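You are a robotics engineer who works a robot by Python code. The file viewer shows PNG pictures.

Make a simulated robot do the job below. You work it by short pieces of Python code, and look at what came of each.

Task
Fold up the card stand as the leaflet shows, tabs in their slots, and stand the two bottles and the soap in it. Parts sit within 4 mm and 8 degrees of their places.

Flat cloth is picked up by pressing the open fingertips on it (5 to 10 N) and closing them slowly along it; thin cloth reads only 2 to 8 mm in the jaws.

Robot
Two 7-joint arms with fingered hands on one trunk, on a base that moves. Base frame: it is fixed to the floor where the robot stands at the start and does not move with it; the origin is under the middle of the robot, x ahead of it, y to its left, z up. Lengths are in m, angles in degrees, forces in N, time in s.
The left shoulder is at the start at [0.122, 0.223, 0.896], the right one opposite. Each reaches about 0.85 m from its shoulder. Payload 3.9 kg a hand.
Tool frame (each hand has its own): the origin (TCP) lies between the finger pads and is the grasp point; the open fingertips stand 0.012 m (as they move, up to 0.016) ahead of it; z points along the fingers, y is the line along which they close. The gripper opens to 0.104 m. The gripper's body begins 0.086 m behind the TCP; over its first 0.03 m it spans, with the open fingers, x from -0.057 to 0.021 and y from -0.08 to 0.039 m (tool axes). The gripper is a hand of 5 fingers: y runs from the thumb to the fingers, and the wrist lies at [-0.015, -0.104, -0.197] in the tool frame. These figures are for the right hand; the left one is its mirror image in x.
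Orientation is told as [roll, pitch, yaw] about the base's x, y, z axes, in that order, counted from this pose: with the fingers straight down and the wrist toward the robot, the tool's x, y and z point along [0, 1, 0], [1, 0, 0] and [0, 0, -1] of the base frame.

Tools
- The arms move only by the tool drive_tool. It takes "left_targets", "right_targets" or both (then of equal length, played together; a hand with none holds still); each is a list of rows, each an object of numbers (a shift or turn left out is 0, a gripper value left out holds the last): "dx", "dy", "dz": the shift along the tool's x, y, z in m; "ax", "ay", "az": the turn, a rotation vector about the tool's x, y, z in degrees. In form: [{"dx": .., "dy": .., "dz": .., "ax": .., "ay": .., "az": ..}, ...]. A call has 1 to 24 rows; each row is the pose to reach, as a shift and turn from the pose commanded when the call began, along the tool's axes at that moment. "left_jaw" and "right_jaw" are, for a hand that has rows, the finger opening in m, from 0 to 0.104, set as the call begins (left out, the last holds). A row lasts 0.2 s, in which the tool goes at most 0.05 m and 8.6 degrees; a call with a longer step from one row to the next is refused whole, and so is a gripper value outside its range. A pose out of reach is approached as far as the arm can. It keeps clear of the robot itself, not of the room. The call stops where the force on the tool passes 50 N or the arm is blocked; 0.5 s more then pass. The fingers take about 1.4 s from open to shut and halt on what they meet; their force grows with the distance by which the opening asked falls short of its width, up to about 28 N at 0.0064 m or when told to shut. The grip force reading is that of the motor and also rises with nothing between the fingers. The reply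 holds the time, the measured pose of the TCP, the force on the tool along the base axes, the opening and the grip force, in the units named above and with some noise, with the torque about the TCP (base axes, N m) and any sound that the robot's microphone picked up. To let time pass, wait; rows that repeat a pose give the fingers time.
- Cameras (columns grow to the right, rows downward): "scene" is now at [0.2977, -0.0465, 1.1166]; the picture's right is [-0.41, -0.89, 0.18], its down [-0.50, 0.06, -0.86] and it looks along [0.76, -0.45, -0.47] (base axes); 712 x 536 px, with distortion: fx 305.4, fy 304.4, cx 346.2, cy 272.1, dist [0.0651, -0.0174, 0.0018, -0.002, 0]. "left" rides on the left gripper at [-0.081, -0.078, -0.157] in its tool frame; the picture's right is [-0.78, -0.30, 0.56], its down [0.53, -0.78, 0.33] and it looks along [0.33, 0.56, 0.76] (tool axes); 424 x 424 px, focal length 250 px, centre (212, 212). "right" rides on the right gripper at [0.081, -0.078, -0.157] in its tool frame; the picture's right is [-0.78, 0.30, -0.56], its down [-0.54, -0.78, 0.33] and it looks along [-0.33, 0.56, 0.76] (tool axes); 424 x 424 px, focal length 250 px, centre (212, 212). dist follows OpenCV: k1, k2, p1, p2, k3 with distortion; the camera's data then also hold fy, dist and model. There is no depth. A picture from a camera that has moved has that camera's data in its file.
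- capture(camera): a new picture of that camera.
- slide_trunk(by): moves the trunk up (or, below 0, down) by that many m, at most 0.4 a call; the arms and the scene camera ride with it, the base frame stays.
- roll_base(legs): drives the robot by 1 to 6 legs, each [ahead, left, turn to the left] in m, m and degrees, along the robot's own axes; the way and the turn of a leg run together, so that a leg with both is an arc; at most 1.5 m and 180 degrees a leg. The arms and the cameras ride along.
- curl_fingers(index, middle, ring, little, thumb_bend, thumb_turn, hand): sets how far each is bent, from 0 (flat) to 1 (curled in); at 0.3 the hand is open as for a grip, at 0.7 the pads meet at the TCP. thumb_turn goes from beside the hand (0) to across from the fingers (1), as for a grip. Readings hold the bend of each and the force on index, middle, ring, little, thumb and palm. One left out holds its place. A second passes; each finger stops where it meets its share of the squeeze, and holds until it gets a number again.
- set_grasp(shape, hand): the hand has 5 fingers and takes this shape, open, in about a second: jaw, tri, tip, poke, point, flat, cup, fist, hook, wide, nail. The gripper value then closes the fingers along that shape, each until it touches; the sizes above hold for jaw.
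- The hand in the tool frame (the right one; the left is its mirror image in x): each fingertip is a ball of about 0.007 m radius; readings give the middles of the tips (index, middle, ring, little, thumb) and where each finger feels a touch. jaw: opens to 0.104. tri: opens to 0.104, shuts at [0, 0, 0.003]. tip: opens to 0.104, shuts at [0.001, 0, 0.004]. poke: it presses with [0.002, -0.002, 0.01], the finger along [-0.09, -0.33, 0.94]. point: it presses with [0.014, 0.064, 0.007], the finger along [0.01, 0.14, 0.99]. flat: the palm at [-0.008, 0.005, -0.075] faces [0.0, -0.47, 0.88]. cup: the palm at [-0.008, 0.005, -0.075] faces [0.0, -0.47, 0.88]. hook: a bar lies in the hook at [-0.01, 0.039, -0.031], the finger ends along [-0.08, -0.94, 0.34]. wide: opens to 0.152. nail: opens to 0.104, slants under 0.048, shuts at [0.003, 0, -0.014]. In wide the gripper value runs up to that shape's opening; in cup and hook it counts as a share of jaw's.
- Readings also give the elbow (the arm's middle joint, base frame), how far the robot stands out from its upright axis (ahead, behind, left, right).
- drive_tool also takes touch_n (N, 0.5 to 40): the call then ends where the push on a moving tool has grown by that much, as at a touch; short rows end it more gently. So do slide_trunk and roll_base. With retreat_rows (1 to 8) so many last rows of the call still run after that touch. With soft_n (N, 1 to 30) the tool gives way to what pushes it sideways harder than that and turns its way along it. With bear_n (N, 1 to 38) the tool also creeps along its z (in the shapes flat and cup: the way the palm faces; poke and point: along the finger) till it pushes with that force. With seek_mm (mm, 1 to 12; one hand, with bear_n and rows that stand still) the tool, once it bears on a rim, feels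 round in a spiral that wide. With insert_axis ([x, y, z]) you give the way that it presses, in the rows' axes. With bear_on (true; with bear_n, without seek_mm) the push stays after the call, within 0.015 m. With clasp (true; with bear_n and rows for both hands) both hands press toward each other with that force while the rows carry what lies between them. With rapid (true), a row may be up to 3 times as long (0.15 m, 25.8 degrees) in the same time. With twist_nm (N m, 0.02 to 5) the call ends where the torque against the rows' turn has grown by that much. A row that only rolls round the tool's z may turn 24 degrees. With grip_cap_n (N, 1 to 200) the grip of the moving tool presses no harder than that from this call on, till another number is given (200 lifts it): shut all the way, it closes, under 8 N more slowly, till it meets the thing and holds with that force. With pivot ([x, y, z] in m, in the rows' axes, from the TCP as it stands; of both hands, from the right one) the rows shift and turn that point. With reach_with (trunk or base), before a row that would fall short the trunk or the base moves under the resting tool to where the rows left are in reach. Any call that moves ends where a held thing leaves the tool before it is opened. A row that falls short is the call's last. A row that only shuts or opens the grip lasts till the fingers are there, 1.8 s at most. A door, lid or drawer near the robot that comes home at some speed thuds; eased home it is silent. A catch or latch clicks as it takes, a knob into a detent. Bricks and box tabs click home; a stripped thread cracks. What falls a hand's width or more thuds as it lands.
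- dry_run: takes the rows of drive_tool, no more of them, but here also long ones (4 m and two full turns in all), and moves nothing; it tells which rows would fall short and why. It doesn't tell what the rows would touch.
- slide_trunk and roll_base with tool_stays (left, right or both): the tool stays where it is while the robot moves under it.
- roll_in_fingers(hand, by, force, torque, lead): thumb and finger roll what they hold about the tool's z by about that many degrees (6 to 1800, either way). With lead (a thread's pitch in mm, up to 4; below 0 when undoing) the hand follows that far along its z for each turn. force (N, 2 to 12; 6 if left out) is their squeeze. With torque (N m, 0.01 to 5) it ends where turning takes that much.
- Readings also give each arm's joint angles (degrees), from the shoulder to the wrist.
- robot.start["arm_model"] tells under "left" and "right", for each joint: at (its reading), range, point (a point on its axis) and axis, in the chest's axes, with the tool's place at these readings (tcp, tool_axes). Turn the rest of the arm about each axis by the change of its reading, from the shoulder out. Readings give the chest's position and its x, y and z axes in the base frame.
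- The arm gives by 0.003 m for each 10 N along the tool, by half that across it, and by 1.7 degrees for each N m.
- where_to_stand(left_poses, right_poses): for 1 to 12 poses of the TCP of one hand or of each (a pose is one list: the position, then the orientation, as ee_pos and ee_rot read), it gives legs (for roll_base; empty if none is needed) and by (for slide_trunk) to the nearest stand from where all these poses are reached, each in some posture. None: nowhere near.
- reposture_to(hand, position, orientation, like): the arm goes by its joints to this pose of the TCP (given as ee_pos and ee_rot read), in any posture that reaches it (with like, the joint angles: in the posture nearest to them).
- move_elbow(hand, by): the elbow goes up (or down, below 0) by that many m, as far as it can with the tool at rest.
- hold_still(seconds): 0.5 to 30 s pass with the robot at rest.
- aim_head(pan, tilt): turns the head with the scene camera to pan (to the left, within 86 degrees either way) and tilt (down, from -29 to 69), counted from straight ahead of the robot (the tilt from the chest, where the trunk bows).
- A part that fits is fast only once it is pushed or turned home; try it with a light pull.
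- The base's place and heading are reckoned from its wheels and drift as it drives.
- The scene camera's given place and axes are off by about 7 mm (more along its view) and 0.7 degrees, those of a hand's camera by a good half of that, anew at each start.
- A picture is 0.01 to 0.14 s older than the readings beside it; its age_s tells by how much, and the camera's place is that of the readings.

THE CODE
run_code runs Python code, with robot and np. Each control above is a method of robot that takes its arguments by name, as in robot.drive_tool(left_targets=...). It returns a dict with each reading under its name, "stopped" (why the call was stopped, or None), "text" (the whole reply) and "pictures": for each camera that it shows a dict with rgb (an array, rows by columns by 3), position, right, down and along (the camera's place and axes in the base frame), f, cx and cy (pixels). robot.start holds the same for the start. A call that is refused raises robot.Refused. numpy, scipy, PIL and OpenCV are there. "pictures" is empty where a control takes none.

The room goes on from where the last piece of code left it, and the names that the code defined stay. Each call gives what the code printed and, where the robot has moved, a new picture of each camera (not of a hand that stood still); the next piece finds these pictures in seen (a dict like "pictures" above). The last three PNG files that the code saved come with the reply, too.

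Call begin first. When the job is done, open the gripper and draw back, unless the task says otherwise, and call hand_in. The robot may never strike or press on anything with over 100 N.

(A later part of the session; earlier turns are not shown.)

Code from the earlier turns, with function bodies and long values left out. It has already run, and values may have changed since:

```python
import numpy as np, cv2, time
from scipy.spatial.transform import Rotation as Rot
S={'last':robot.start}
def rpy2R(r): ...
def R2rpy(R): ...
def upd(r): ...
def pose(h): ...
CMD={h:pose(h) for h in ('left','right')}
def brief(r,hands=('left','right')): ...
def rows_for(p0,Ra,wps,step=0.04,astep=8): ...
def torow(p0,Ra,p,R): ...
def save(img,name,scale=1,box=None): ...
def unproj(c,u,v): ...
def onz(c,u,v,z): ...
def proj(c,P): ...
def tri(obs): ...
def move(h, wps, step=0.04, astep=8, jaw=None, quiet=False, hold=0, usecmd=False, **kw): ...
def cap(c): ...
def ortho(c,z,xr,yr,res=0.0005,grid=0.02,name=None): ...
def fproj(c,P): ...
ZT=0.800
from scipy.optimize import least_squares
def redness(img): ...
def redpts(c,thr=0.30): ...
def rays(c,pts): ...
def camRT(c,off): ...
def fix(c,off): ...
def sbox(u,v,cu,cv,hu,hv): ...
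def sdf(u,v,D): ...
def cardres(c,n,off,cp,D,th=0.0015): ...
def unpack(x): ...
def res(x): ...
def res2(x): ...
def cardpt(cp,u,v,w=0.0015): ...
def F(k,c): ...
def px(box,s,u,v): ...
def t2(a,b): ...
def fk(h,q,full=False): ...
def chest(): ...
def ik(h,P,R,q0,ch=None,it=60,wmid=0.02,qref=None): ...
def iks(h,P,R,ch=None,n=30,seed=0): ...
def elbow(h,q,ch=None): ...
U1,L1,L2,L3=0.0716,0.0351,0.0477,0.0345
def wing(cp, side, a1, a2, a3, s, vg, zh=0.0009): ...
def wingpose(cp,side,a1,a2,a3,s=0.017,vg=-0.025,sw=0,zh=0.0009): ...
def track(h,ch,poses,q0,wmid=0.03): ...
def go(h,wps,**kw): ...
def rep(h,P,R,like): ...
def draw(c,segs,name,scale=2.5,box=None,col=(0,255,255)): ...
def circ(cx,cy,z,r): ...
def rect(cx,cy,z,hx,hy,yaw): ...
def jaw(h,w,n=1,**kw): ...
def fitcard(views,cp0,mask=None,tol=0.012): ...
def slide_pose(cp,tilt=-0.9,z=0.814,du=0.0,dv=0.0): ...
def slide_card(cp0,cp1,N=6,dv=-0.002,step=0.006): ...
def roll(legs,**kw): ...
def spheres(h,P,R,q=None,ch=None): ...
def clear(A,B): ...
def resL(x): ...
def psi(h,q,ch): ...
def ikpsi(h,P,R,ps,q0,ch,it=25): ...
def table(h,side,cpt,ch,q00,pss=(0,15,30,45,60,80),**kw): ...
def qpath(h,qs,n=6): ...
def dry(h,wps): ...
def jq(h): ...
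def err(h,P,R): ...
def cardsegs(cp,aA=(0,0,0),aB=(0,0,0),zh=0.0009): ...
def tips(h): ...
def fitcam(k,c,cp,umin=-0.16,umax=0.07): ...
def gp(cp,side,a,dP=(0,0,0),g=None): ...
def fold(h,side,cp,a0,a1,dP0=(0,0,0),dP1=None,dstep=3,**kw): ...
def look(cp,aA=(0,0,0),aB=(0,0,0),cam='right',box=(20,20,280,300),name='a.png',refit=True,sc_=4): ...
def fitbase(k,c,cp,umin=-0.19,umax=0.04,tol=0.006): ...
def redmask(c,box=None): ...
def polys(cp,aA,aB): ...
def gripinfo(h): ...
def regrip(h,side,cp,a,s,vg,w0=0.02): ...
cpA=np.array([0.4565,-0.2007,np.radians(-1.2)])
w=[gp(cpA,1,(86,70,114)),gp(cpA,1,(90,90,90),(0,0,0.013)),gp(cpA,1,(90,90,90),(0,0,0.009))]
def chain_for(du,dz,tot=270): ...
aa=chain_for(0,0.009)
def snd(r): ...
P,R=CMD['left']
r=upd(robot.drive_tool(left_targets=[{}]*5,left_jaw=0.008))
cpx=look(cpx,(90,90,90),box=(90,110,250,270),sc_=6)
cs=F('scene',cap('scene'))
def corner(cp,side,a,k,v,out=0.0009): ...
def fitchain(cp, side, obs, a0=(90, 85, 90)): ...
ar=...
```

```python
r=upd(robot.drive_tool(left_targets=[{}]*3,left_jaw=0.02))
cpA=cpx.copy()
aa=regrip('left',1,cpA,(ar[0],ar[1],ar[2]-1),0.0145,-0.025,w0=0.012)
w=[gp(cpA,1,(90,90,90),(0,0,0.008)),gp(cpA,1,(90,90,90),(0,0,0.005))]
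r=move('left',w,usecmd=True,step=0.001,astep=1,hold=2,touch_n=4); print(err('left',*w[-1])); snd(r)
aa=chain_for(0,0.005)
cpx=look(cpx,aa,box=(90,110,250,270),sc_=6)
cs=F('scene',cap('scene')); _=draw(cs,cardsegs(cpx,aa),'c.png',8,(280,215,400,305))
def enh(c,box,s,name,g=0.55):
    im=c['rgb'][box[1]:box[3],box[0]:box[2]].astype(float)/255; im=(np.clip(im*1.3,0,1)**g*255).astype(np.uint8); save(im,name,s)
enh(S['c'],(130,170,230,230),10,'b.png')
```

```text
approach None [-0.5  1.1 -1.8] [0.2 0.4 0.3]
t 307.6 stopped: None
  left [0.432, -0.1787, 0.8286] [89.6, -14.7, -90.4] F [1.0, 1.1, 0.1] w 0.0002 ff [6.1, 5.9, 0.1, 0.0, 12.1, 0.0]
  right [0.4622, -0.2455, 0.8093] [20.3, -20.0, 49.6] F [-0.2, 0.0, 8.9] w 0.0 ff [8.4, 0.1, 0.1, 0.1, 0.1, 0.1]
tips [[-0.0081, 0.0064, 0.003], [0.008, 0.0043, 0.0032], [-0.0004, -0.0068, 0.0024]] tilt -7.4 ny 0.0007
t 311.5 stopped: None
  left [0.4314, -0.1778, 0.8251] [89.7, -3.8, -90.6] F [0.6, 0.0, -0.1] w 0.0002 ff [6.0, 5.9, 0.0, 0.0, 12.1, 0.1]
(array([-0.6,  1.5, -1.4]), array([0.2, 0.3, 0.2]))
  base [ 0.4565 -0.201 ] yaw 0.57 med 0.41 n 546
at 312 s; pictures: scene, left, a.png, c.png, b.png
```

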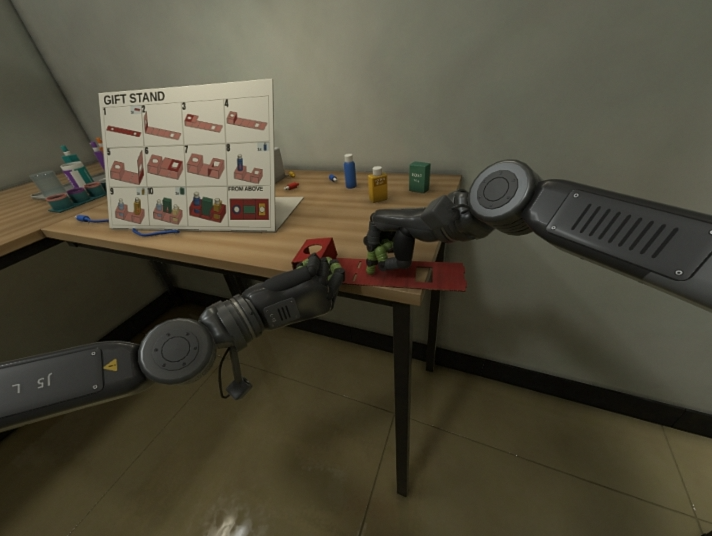

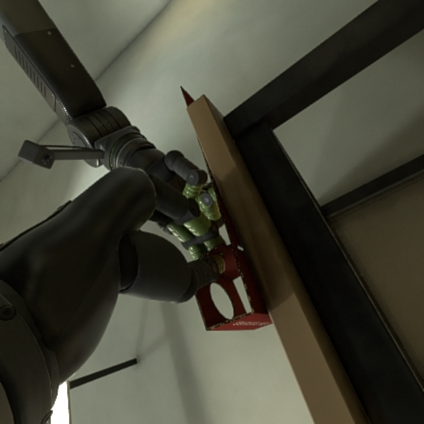

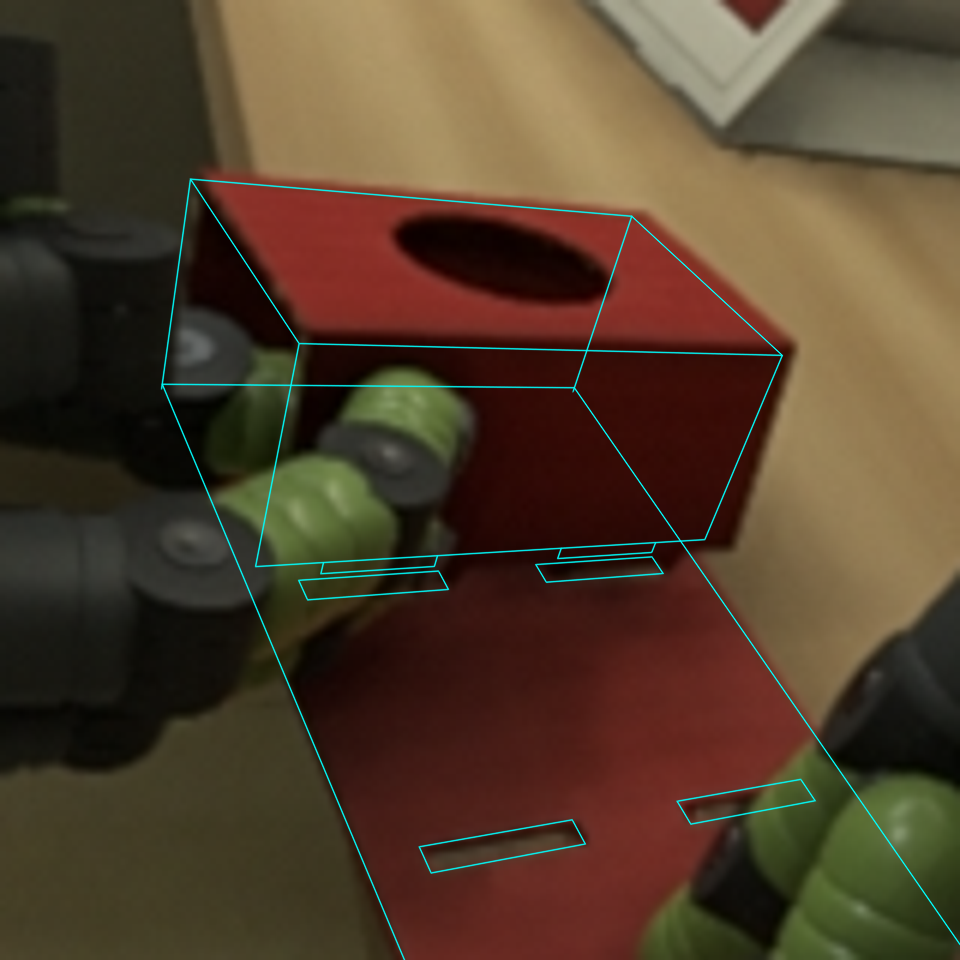

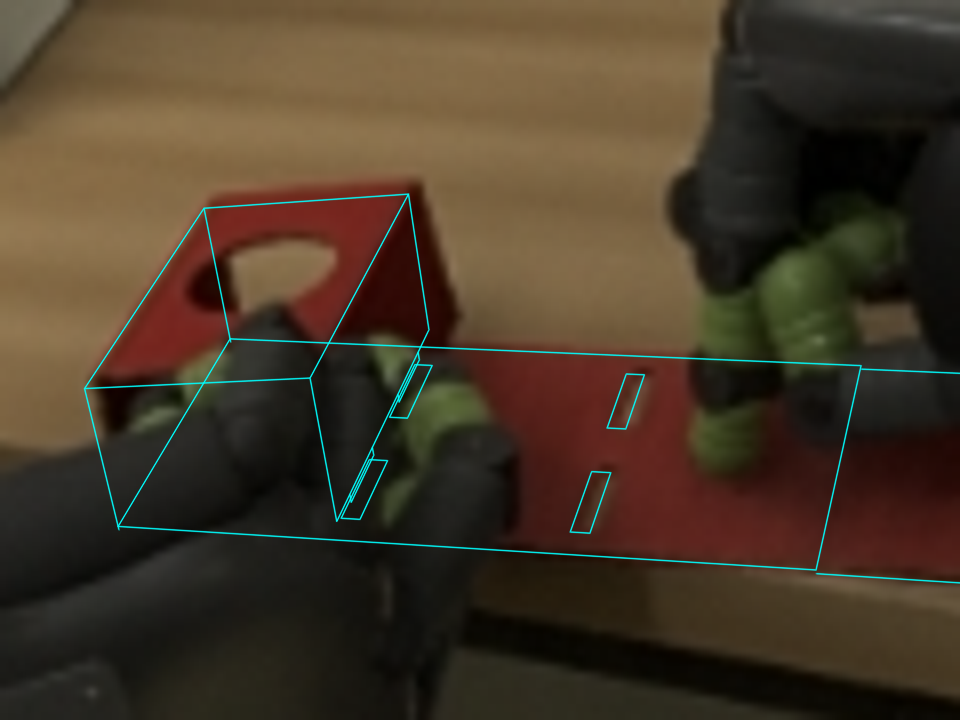

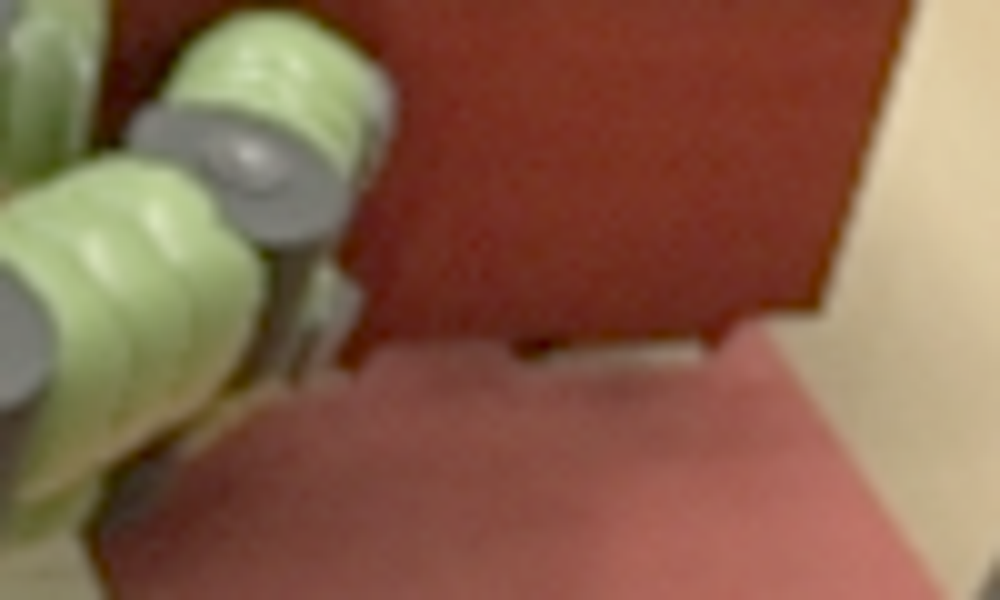

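```python
ar=fitchain(cpx,1,[(S['c'],(90,110),6,[(1,1,647,212),(2,1,796,345),(3,1,733,548),(1,-1,203,166),(2,-1,303,328)]),(cs,(280,215),8,[(1,1,213,192),(2,1,420,180),(3,1,460,318),(1,-1,90,378)])])
def regrasp_model(h,side,cp,a):
    # express the commanded hand pose in the frame of the inner wall as seen; returns function giving hand pose for wanted angles
    P,R=CMD[h]; p,d,n,ev=wing(cp,side,*a,0,0); M=np.stack([d,n,ev],1)
    lp=M.T@(P-p); lR=M.T@R; print('hand in wall frame (s,n,v)',lp)
    def f(a2,dP=(0,0,0),cp2=None):
        p,d,n,ev=wing(cp if cp2 is None else cp2,side,*a2,0,0); M=np.stack([d,n,ev],1)
        return p+M@lp+np.array(dP),M@lR
    return f
hp=regrasp_model('left',1,cpx,ar)
w=[hp((90,90,90),(0,0,0.006)),hp((90,90,90),(0,0,0.004))]
print(w[-1][0]-CMD['left'][0])
r=move('left',w,usecmd=True,step=0.001,astep=1,hold=2,touch_n=4); print(err('left',*w[-1])); snd(r)
aa=chain_for(0,0.004)
cpx=look(cpx,aa,box=(90,110,250,270),sc_=6)
cs=F('scene',cap('scene')); _=draw(cs,cardsegs(cpx,aa),'c.png',8,(280,215,400,305))
enh(S['c'],(130,170,230,230),10,'b.png')
```

```text
angles [92.7 78.4 91.6] sum 262.7 rms px 0.86 edge u 0.0184 z 0.0091 [ 0.6282 -0.6556]
hand in wall frame (s,n,v) [ 0.0168  0.0012 -0.0243]
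[-0.      0.0032 -0.0033]
t 314.7 stopped: None
  left [0.4325, -0.1752, 0.8219] [89.5, 3.3, -90.7] F [-0.5, 0.1, 0.2] w 0.0001 ff [5.6, 6.6, 0.0, 0.0, 12.3, 0.0]
(array([ 0.6,  0.9, -1.3]), array([0.1, 0.3, 0.1]))
  base [ 0.4567 -0.2029] yaw 0.53 med 0.34 n 496
at 315 s; pictures: scene, left, a.png, c.png, b.png
```

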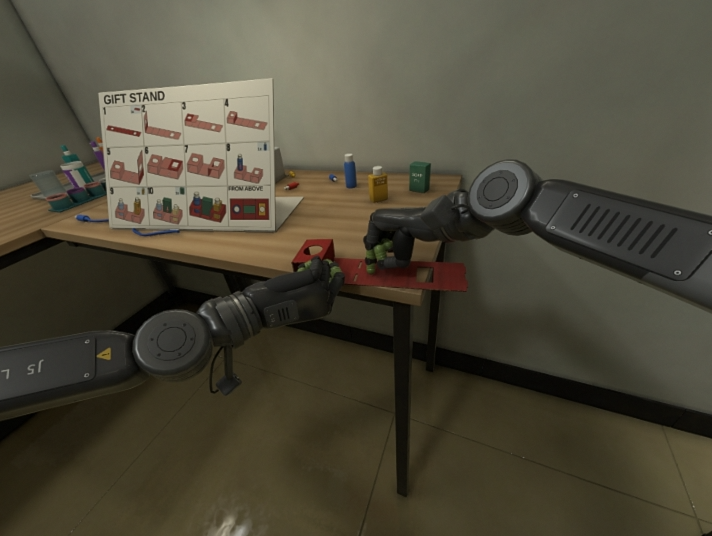

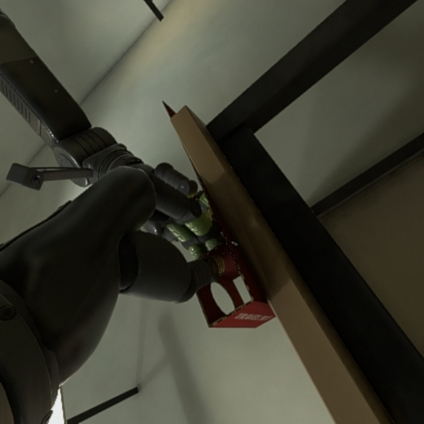

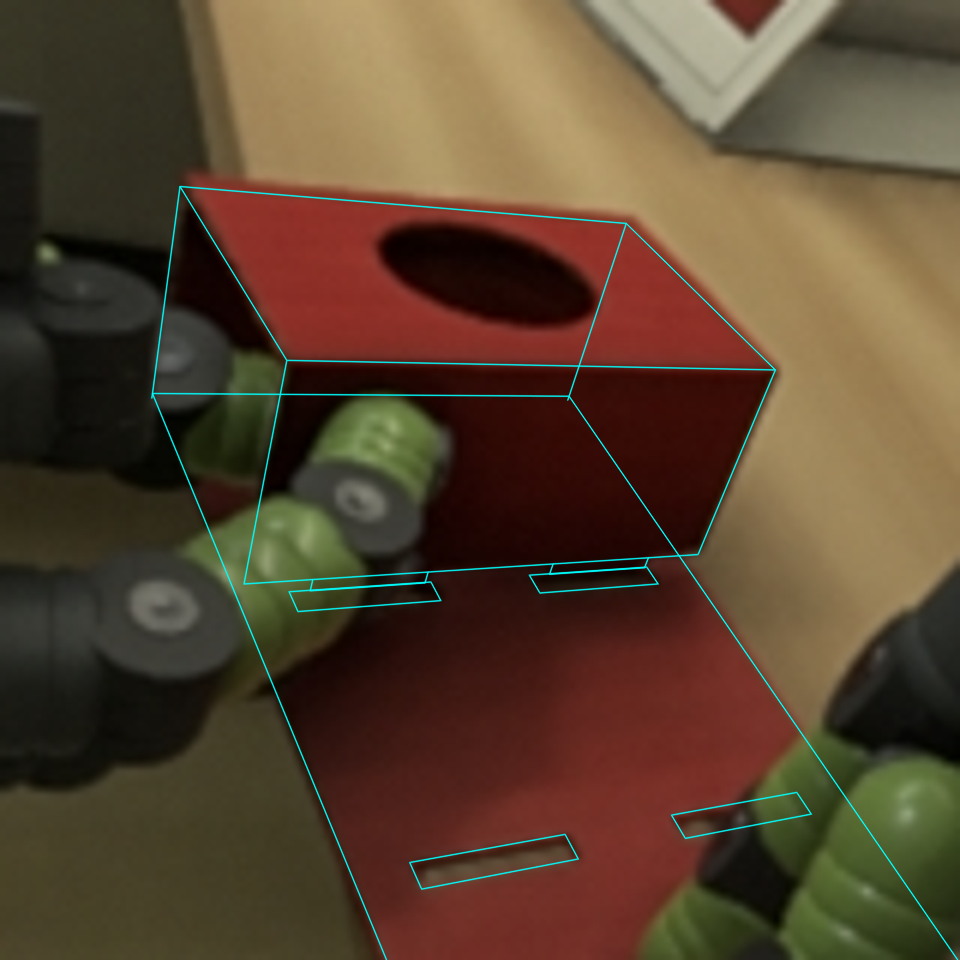

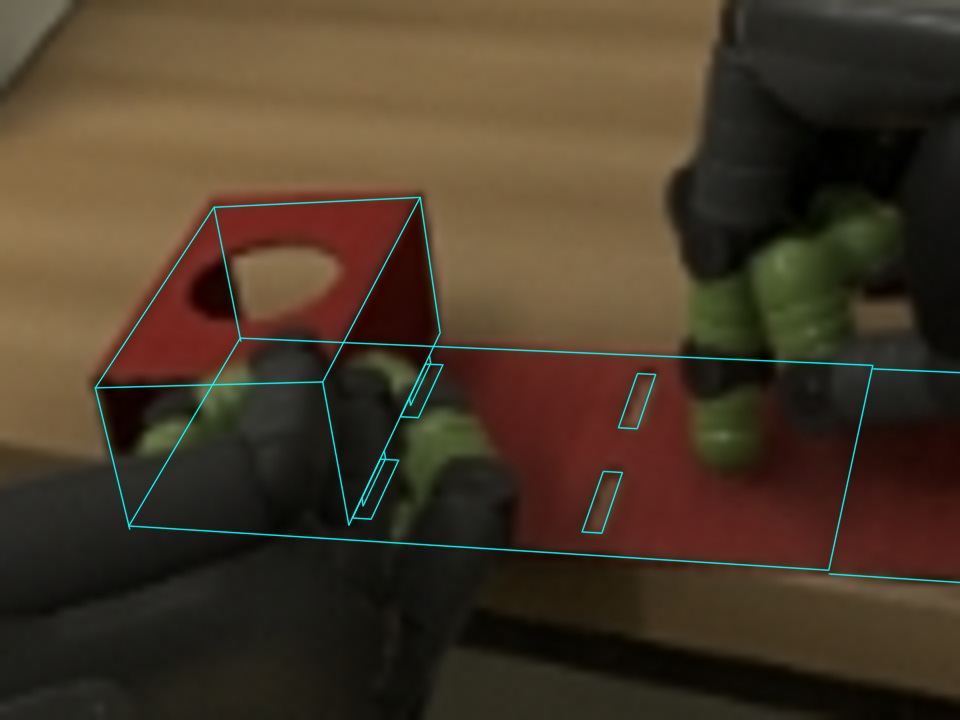

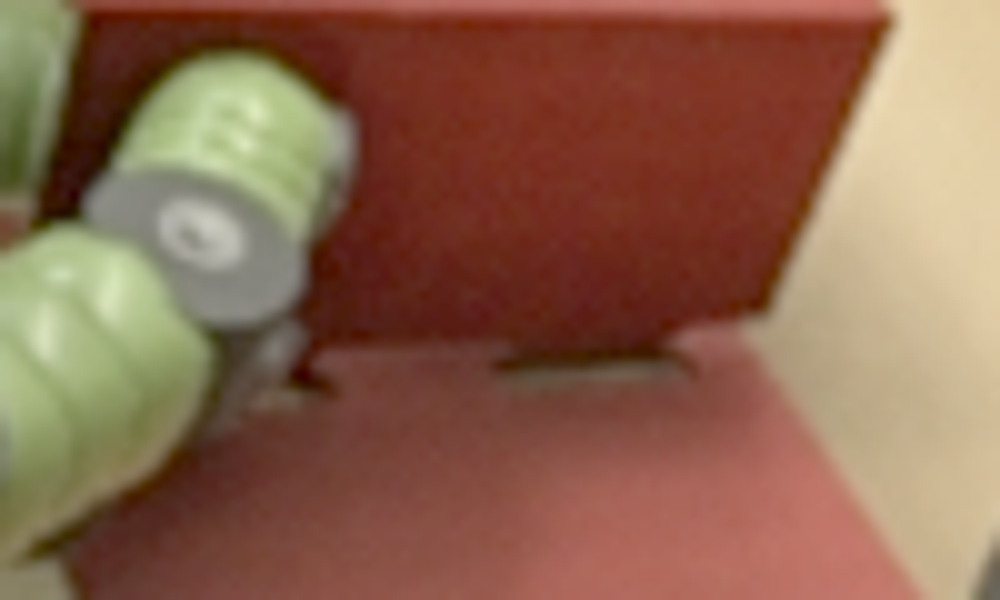

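```python
P,R=CMD['left']
r=move('left',[(P+[0,-0.0004,-0.002],R),(P+[0,-0.0004,-0.0075],R)],usecmd=True,step=0.0005,touch_n=3,hold=2); print(r['text'])
cpx=look(cpx,(90,90,90),box=(90,110,250,270),sc_=6)
cs=F('scene',cap('scene')); _=draw(cs,cardsegs(cpx,(90,90,90)),'c.png',8,(280,215,400,305))
enh(S['c'],(130,170,230,230),10,'b.png')
```

```text
t 317.1 stopped: stopped in row 9 (left hand): the force on the tool changed by as much as was asked; the commanded pose now lies on the row's line, as far along as the tool got
  left [0.4318, -0.176, 0.8221] [89.5, 3.3, -90.6] F [0.2, 1.3, 1.7] w 0.0001 ff [6.2, 6.4, 0.0, 0.0, 12.6, 0.0]
clock: 317.1
left_ee_pos: [0.4318, -0.176, 0.8221]
left_ee_rot: [89.5, 3.3, -90.6]
left_wrist_force: [0.2, 1.3, 1.7]
left_wrist_torque: [0.01, -0.03, 0.01]
left_grip_width: 0.0001
left_finger_force: 14.3
left_shape: tri
left_bend: [0.7, 0.71, 1.0, 1.0, 0.71, 1.0]
left_finger forces: [6.2, 6.4, 0.0, 0.0, 12.6, 0.0]
left_fingertips: [[-0.0096, 0.0064, 0.003], [0.008, 0.0043, 0.0032], [0.0252, -0.0042, -0.0657], [0.0375, -0.0062, -0.0701], [-0.0004, -0.0068, 0.0024]]
left_touch: [[-0.0097, 0.001, 0.0025], [0.0088, 0.0011, 0.0039], -, -, [-0.0003, -0.0005, 0.003]]
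left_joint angles: [123.5, 62.1, -110.0, 114.4, -35.7, -17.3, 34.3]
left_elbow: [0.0358, 0.1487, 0.9098]
right_ee_pos: [0.4613, -0.2463, 0.8087]
right_ee_rot: [20.3, -19.9, 49.5]
right_wrist_force: [-1.7, -2.5, 9.3]
right_still pressing with: 8
right_wrist_torque: [-0.03, 0.01, 0.01]
right_grip_width: 0.0
right_finger_force: 0.0
right_shape: poke
right_bend: [0.72, 0.93, 0.95, 0.96, 1.0, 1.0]
right_finger forces: [8.6, 0.0, 0.0, 0.0, 0.1, 0.0]
right_fingertips: [[0.0036, -0.0033, 0.0014], [-0.0093, -0.0042, -0.0464], [-0.0247, -0.0066, -0.055], [-0.0377, -0.0095, -0.0624], [0.0066, -0.0041, -0.0412]]
right_touch: [[-0.0004, -0.0032, 0.0057], -, -, -, -]
right_joint angles: [122.3, 10.3, -95.8, 54.6, 134.1, -38.7, -19.4]
right_elbow: [0.1883, -0.6142, 0.9357]
left joints allow a turn about the tool's z of: [200.0, -280.0]
trunk travel left (down, up): [-0.046, 0.346]
robot x, y, heading: [-0.2642, -0.3525, -0.3]
stands out: [0.79, 0.458, 0.578, 0.333]
chest position: [-0.1698, -0.3531, 0.9059]
chest axes: [[0.9119, -0.003, -0.4105], [0.003, 1.0, -0.0008], [0.4105, -0.0005, 0.9119]]
head pan, tilt: [14.9, 12.0]
stopped in row 9 (left hand): the force on the tool changed by as much as was asked; the commanded pose now lies on the row's line, as far along as the tool got
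  base [ 0.4569 -0.201 ] yaw 1.91 med 0.30 n 509
at 317 s; pictures: scene, a.png, c.png, b.png
```

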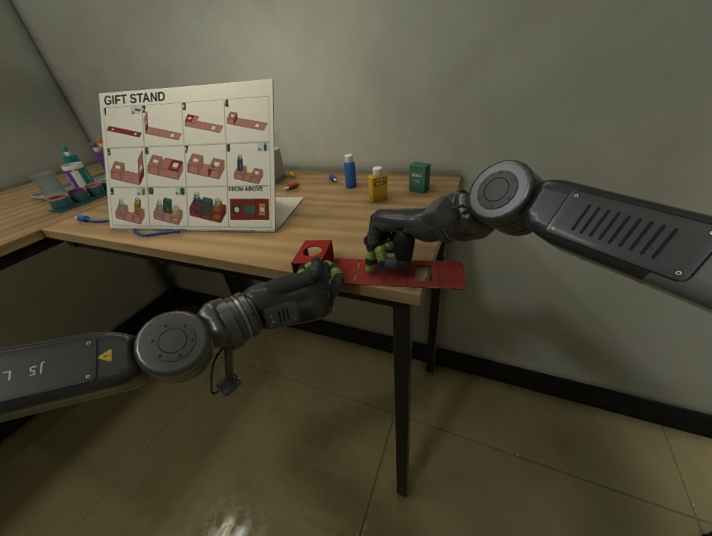

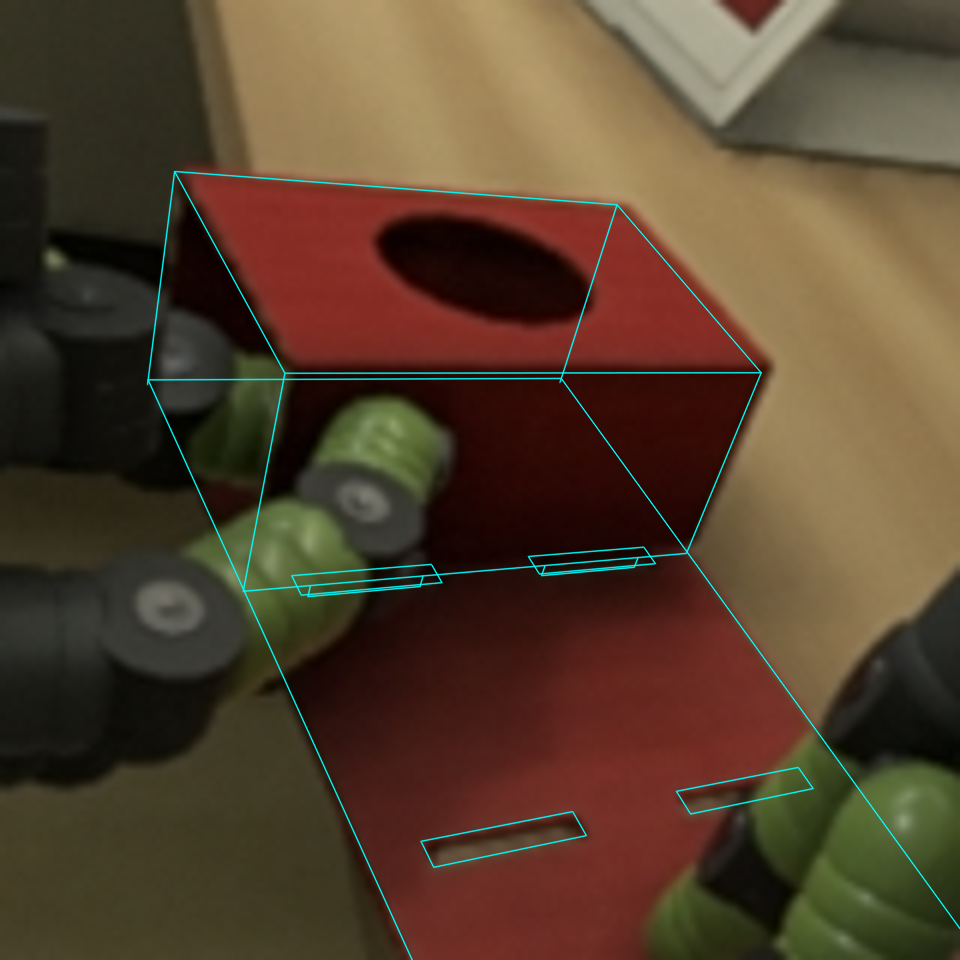

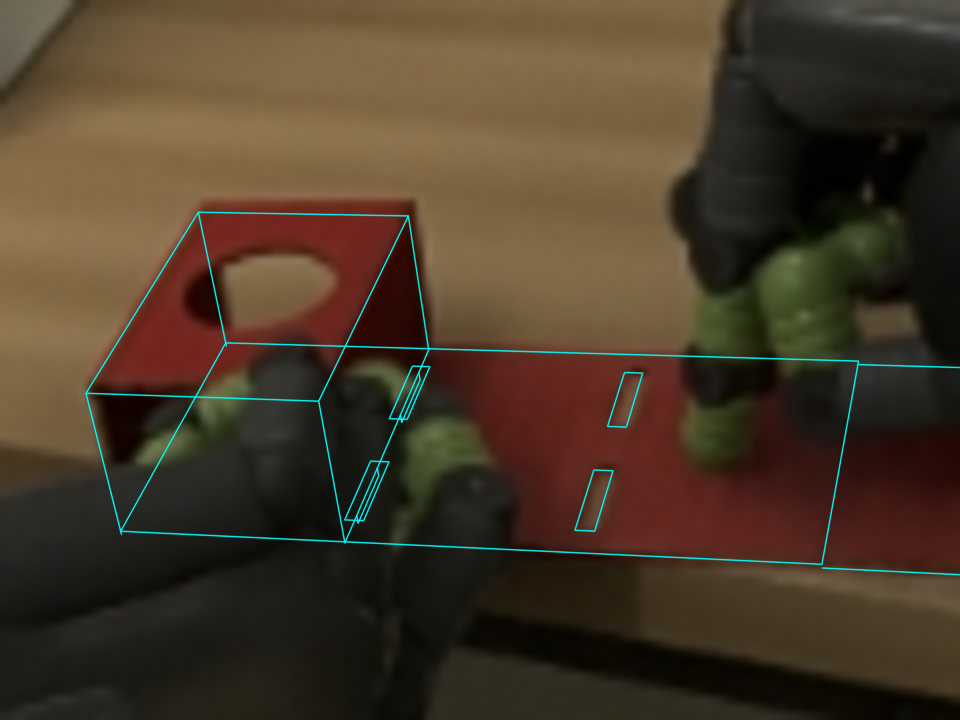

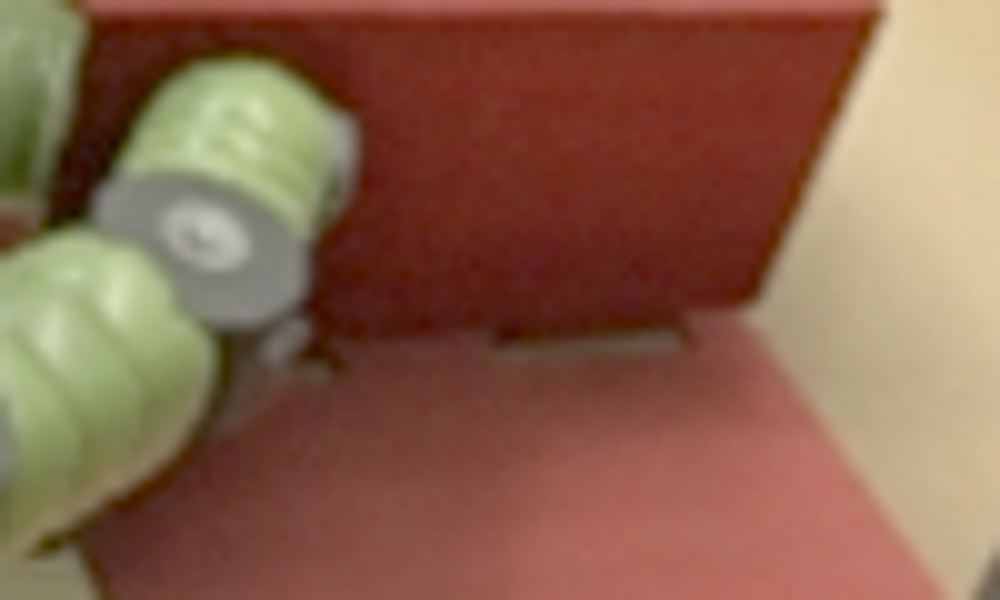

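```python
def rel(h,d,n=4,hold=3,rot=None,**kw):
    p,R=pose(h); d=np.array(d,float)
    rows=[torow(p,R,p+d*t,R if rot is None else Rot.from_rotvec(np.radians(rot)*t).as_matrix()@R) for t in np.linspace(0,1,n+1)[1:]]
    rows+=[rows[-1]]*hold
    r=upd(robot.drive_tool(**{h+'_targets':rows},**kw)); brief(r,(h,)); print('   mean',r.get(h+'_mean force')); CMD[h]=pose(h); return r
r=rel('left',[0,-0.002,-0.0007],touch_n=6)
cpx=look(cpx,(90,90,90),box=(90,110,250,270),sc_=6)
enh(S['c'],(130,170,230,230),10,'b.png')
```

```text
t 318.7 stopped: None
  left [0.4319, -0.1764, 0.8215] [89.5, 3.3, -90.6] F [0.5, 1.7, 1.0] w 0.0001 ff [5.8, 6.1, 0.0, 0.0, 12.8, 0.0]
   mean [-0.09, 2.01, 1.05]
  base [ 0.4574 -0.1988] yaw 3.72 med 0.26 n 473
at 319 s; pictures: scene, a.png, b.png
```

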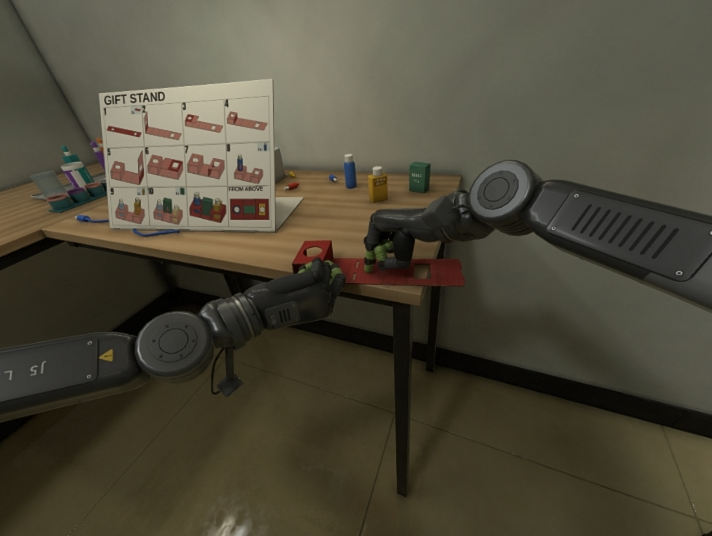

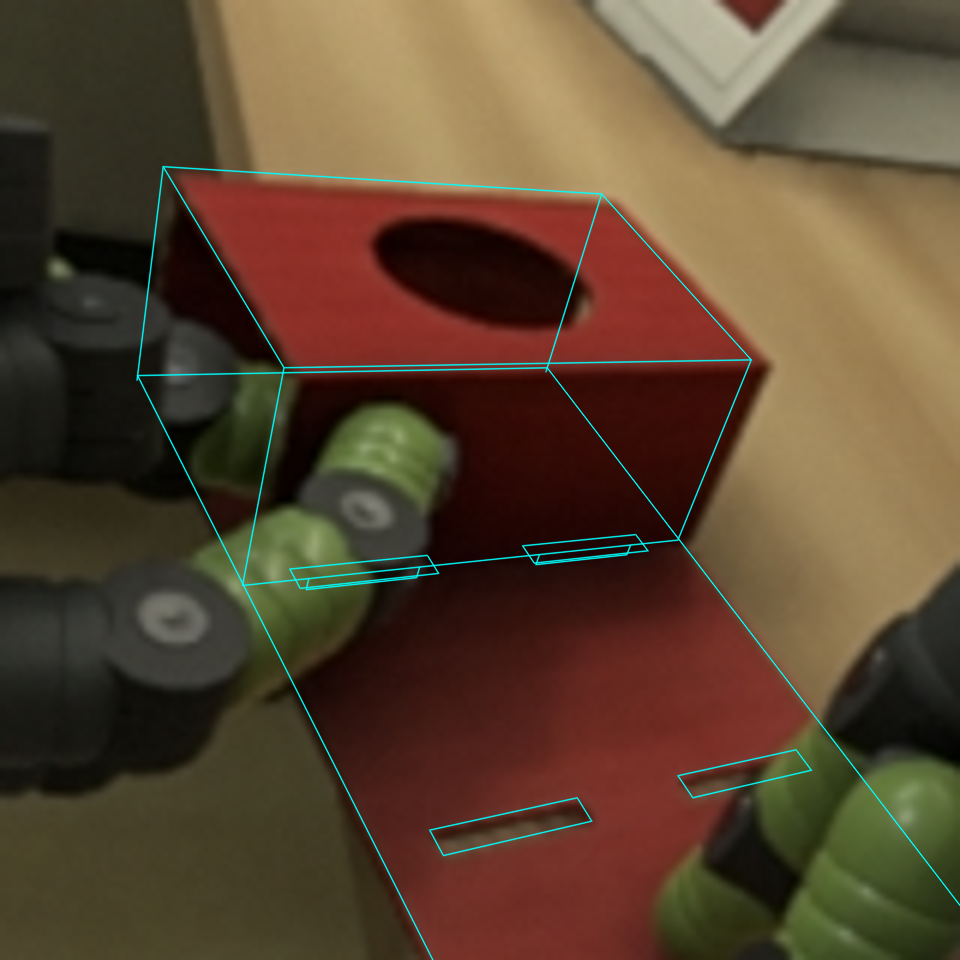

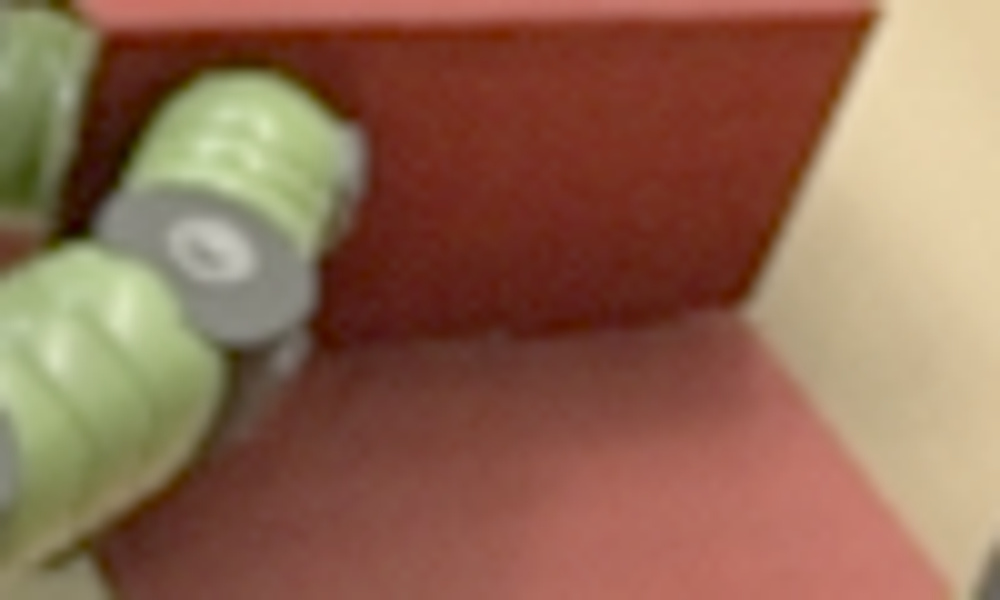

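```python
r=rel('left',[0,0.0008,-0.004],n=8,touch_n=6); snd(r); print(r['text'])
cpx=look(cpx,(90,90,90),box=(90,110,250,270),sc_=6)
enh(S['c'],(130,170,230,230),10,'b.png')
```

```text
t 321.6 stopped: None
  left [0.4316, -0.1775, 0.8206] [89.7, 3.2, -90.7] F [-0.7, 1.9, 6.6] w 0.0001 ff [9.4, 5.9, 0.0, 0.0, 13.0, 0.0]
   mean [-0.06, 1.47, 6.28]
   | heard click, click
clock: 321.6
left_ee_pos: [0.4316, -0.1775, 0.8206]
left_ee_rot: [89.7, 3.2, -90.7]
left_wrist_force: [-0.7, 1.9, 6.6]
left_mean force: [-0.06, 1.47, 6.28]
left_wrist_torque: [-0.04, 0.07, -0.05]
left_grip_width: 0.0001
left_finger_force: 13.8
left_shape: tri
left_bend: [0.71, 0.7, 1.0, 1.0, 0.71, 1.0]
left_finger forces: [9.4, 5.9, 0.0, 0.0, 13.0, 0.0]
left_fingertips: [[-0.0092, 0.0058, 0.0027], [0.009, 0.0067, 0.0028], [0.0252, -0.0042, -0.0657], [0.0375, -0.0062, -0.0701], [-0.0001, -0.0078, 0.0031]]
left_touch: [[-0.0086, -0.0006, 0.0033], [0.0079, 0.0008, 0.0037], -, -, [-0.0004, -0.0009, 0.0031]]
left_joint angles: [122.7, 61.8, -109.5, 114.3, -36.2, -17.7, 34.4]
left_elbow: [0.0328, 0.1493, 0.9082]
right_ee_pos: [0.4615, -0.2452, 0.8094]
right_ee_rot: [20.3, -20.2, 49.5]
right_wrist_force: [-0.8, -1.8, 8.9]
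right_mean force: [-0.91, -2.18, 8.77]
right_still pressing with: 8
right_wrist_torque: [0.04, -0.03, -0.05]
right_grip_width: 0.0
right_finger_force: 0.0
right_shape: poke
right_bend: [0.7, 0.93, 0.95, 0.96, 1.0, 1.0]
right_finger forces: [8.1, 0.0, 0.0, 0.1, 0.0, 0.0]
right_fingertips: [[0.0013, 0.0031, 0.0043], [-0.0093, -0.0042, -0.0464], [-0.0247, -0.0066, -0.055], [-0.0377, -0.0095, -0.0624], [0.0059, -0.0024, -0.0407]]
right_touch: [[-0.0025, 0.004, 0.0096], -, -, -, -]
right_joint angles: [122.2, 10.2, -95.7, 54.5, 134.1, -38.6, -19.6]
right_elbow: [0.1859, -0.6173, 0.9339]
left joints allow a turn about the tool's z of: [200.0, -280.0]
trunk travel left (down, up): [-0.046, 0.346]
robot x, y, heading: [-0.2642, -0.3525, -0.3]
stands out: [0.79, 0.458, 0.577, 0.332]
chest position: [-0.1694, -0.3525, 0.9058]
chest axes: [[0.9121, -0.003, -0.41], [0.0029, 1.0, -0.001], [0.41, -0.0003, 0.9121]]
head pan, tilt: [14.9, 12.0]
heard: click, click
  base [ 0.4584 -0.197 ] yaw 4.95 med 0.31 n 530
at 322 s; pictures: scene, a.png, b.png
```

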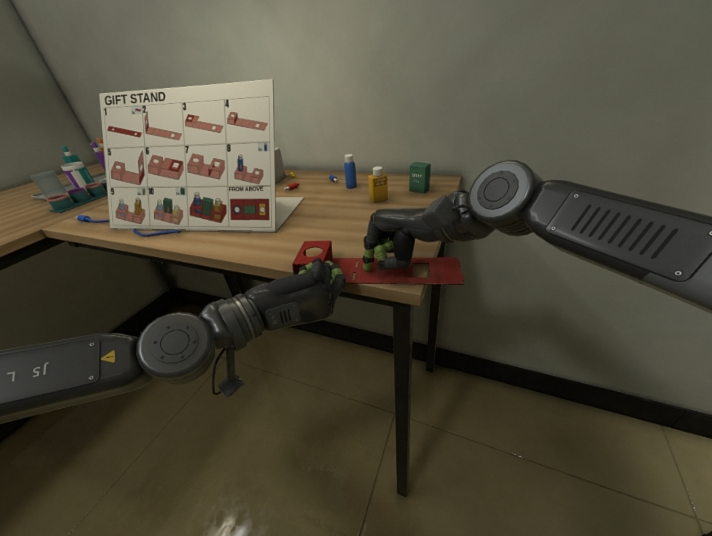

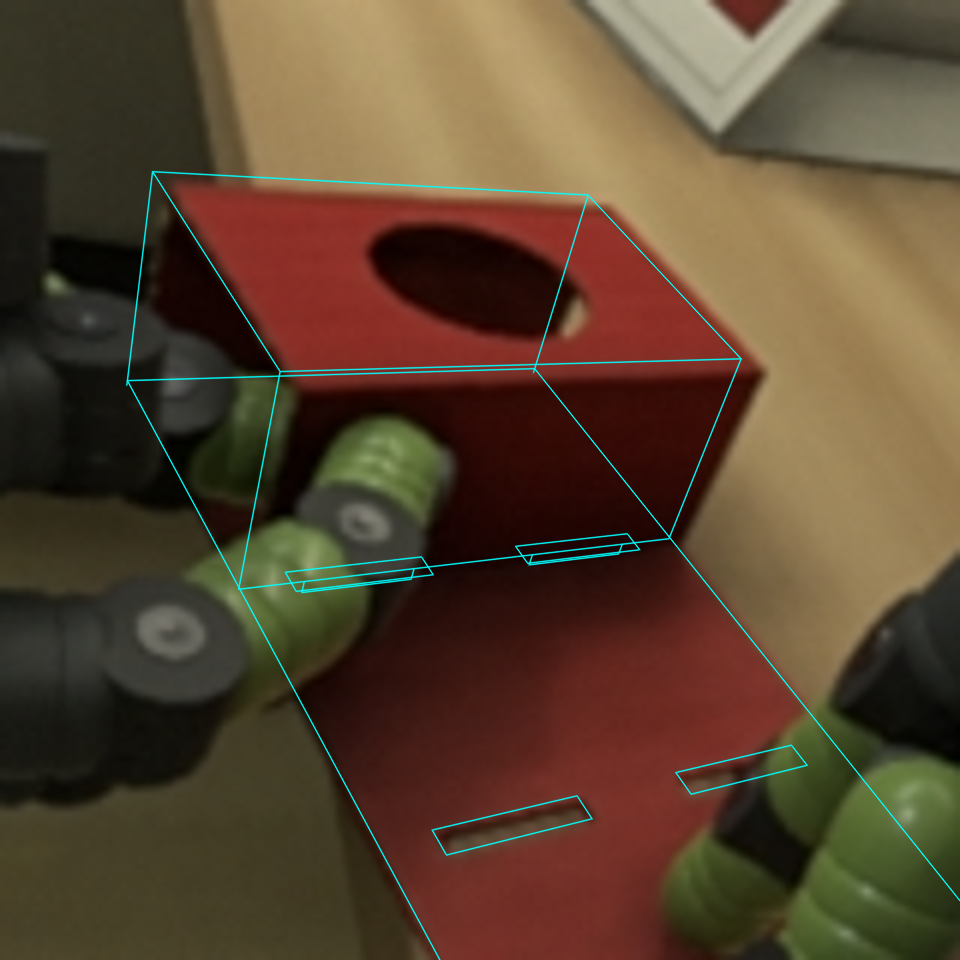

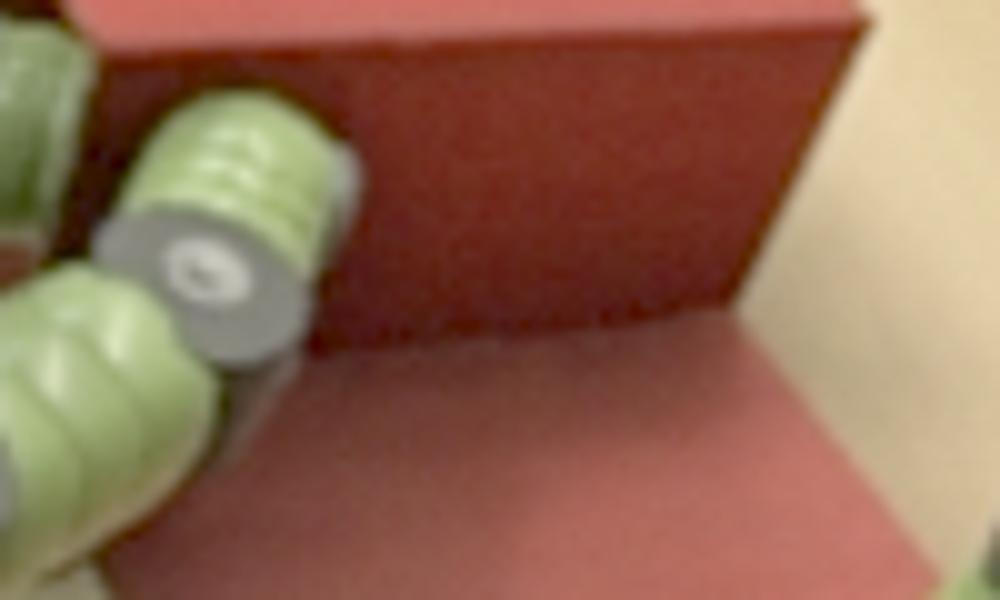

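```python
r=rel('left',[0,0,0.002],n=2,hold=1); snd(r)
r=upd(robot.drive_tool(left_targets=[{}]*3,left_jaw=0.016)); brief(r); snd(r)
r=rel('left',[-0.02,0,0.001],n=5,hold=0,touch_n=4); snd(r)
r=rel('left',[-0.04,0,0.0],n=4,hold=0); snd(r)
r=rel('right',[0,-0.002,0.012],n=5,hold=0); snd(r)
r=rel('right',[0,0,0.015],n=2,hold=3); snd(r)
cpx=look(cpx,(90,90,90),box=(80,120,250,290),sc_=6)
cs=F('scene',cap('scene')); _=draw(cs,cardsegs(cpx,(90,90,90)),'c.png',5,(270,200,480,320))
```

```text
t 322.7 stopped: None
  left [0.4317, -0.1771, 0.8206] [89.7, 3.3, -90.7] F [-0.2, 0.6, 3.3] w 0.0002 ff [6.6, 6.8, 0.1, 0.1, 12.7, 0.0]
   mean None
t 324.7 stopped: None
  left [0.4309, -0.177, 0.8194] [89.4, 3.2, -90.8] F [-1.5, -0.6, 1.4] w 0.0176 ff [1.7, 0.0, 0.1, 0.0, 0.0, 0.0]
  right [0.4632, -0.2459, 0.8098] [20.4, -20.3, 49.5] F [0.5, 2.5, 9.5] w 0.0 ff [9.5, 0.0, 0.1, 0.1, 0.0, 0.0]
t 326.2 stopped: None
  left [0.4114, -0.1774, 0.8201] [89.4, 3.3, -90.7] F [-0.9, -0.3, 0.5] w 0.0163 ff [0.0, 0.0, 0.1, 0.0, 0.0, 0.1]
   mean None
t 327.6 stopped: None
  left [0.3732, -0.1767, 0.8187] [89.4, 3.3, -90.7] F [0.7, -0.9, 0.0] w 0.0163 ff [0.2, 0.0, 0.0, 0.0, 0.0, 0.0]
   mean None
t 328.9 stopped: None
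  right [0.4625, -0.2471, 0.8156] [20.1, -19.7, 49.8] F [-0.4, 0.5, -0.3] w 0.0 ff [0.1, 0.0, 0.0, 0.1, 0.0, 0.1]
   mean None
t 330.8 stopped: None
  right [0.4624, -0.2476, 0.832] [20.2, -19.8, 49.8] F [-0.5, -0.5, 0.1] w 0.0 ff [0.0, 0.0, 0.0, 0.1, 0.0, 0.0]
   mean [0.01, -0.17, -0.03]
  base [ 0.4638 -0.1998] yaw 2.17 med 0.30 n 468
at 331 s; pictures: scene, right, left, a.png, c.png
```

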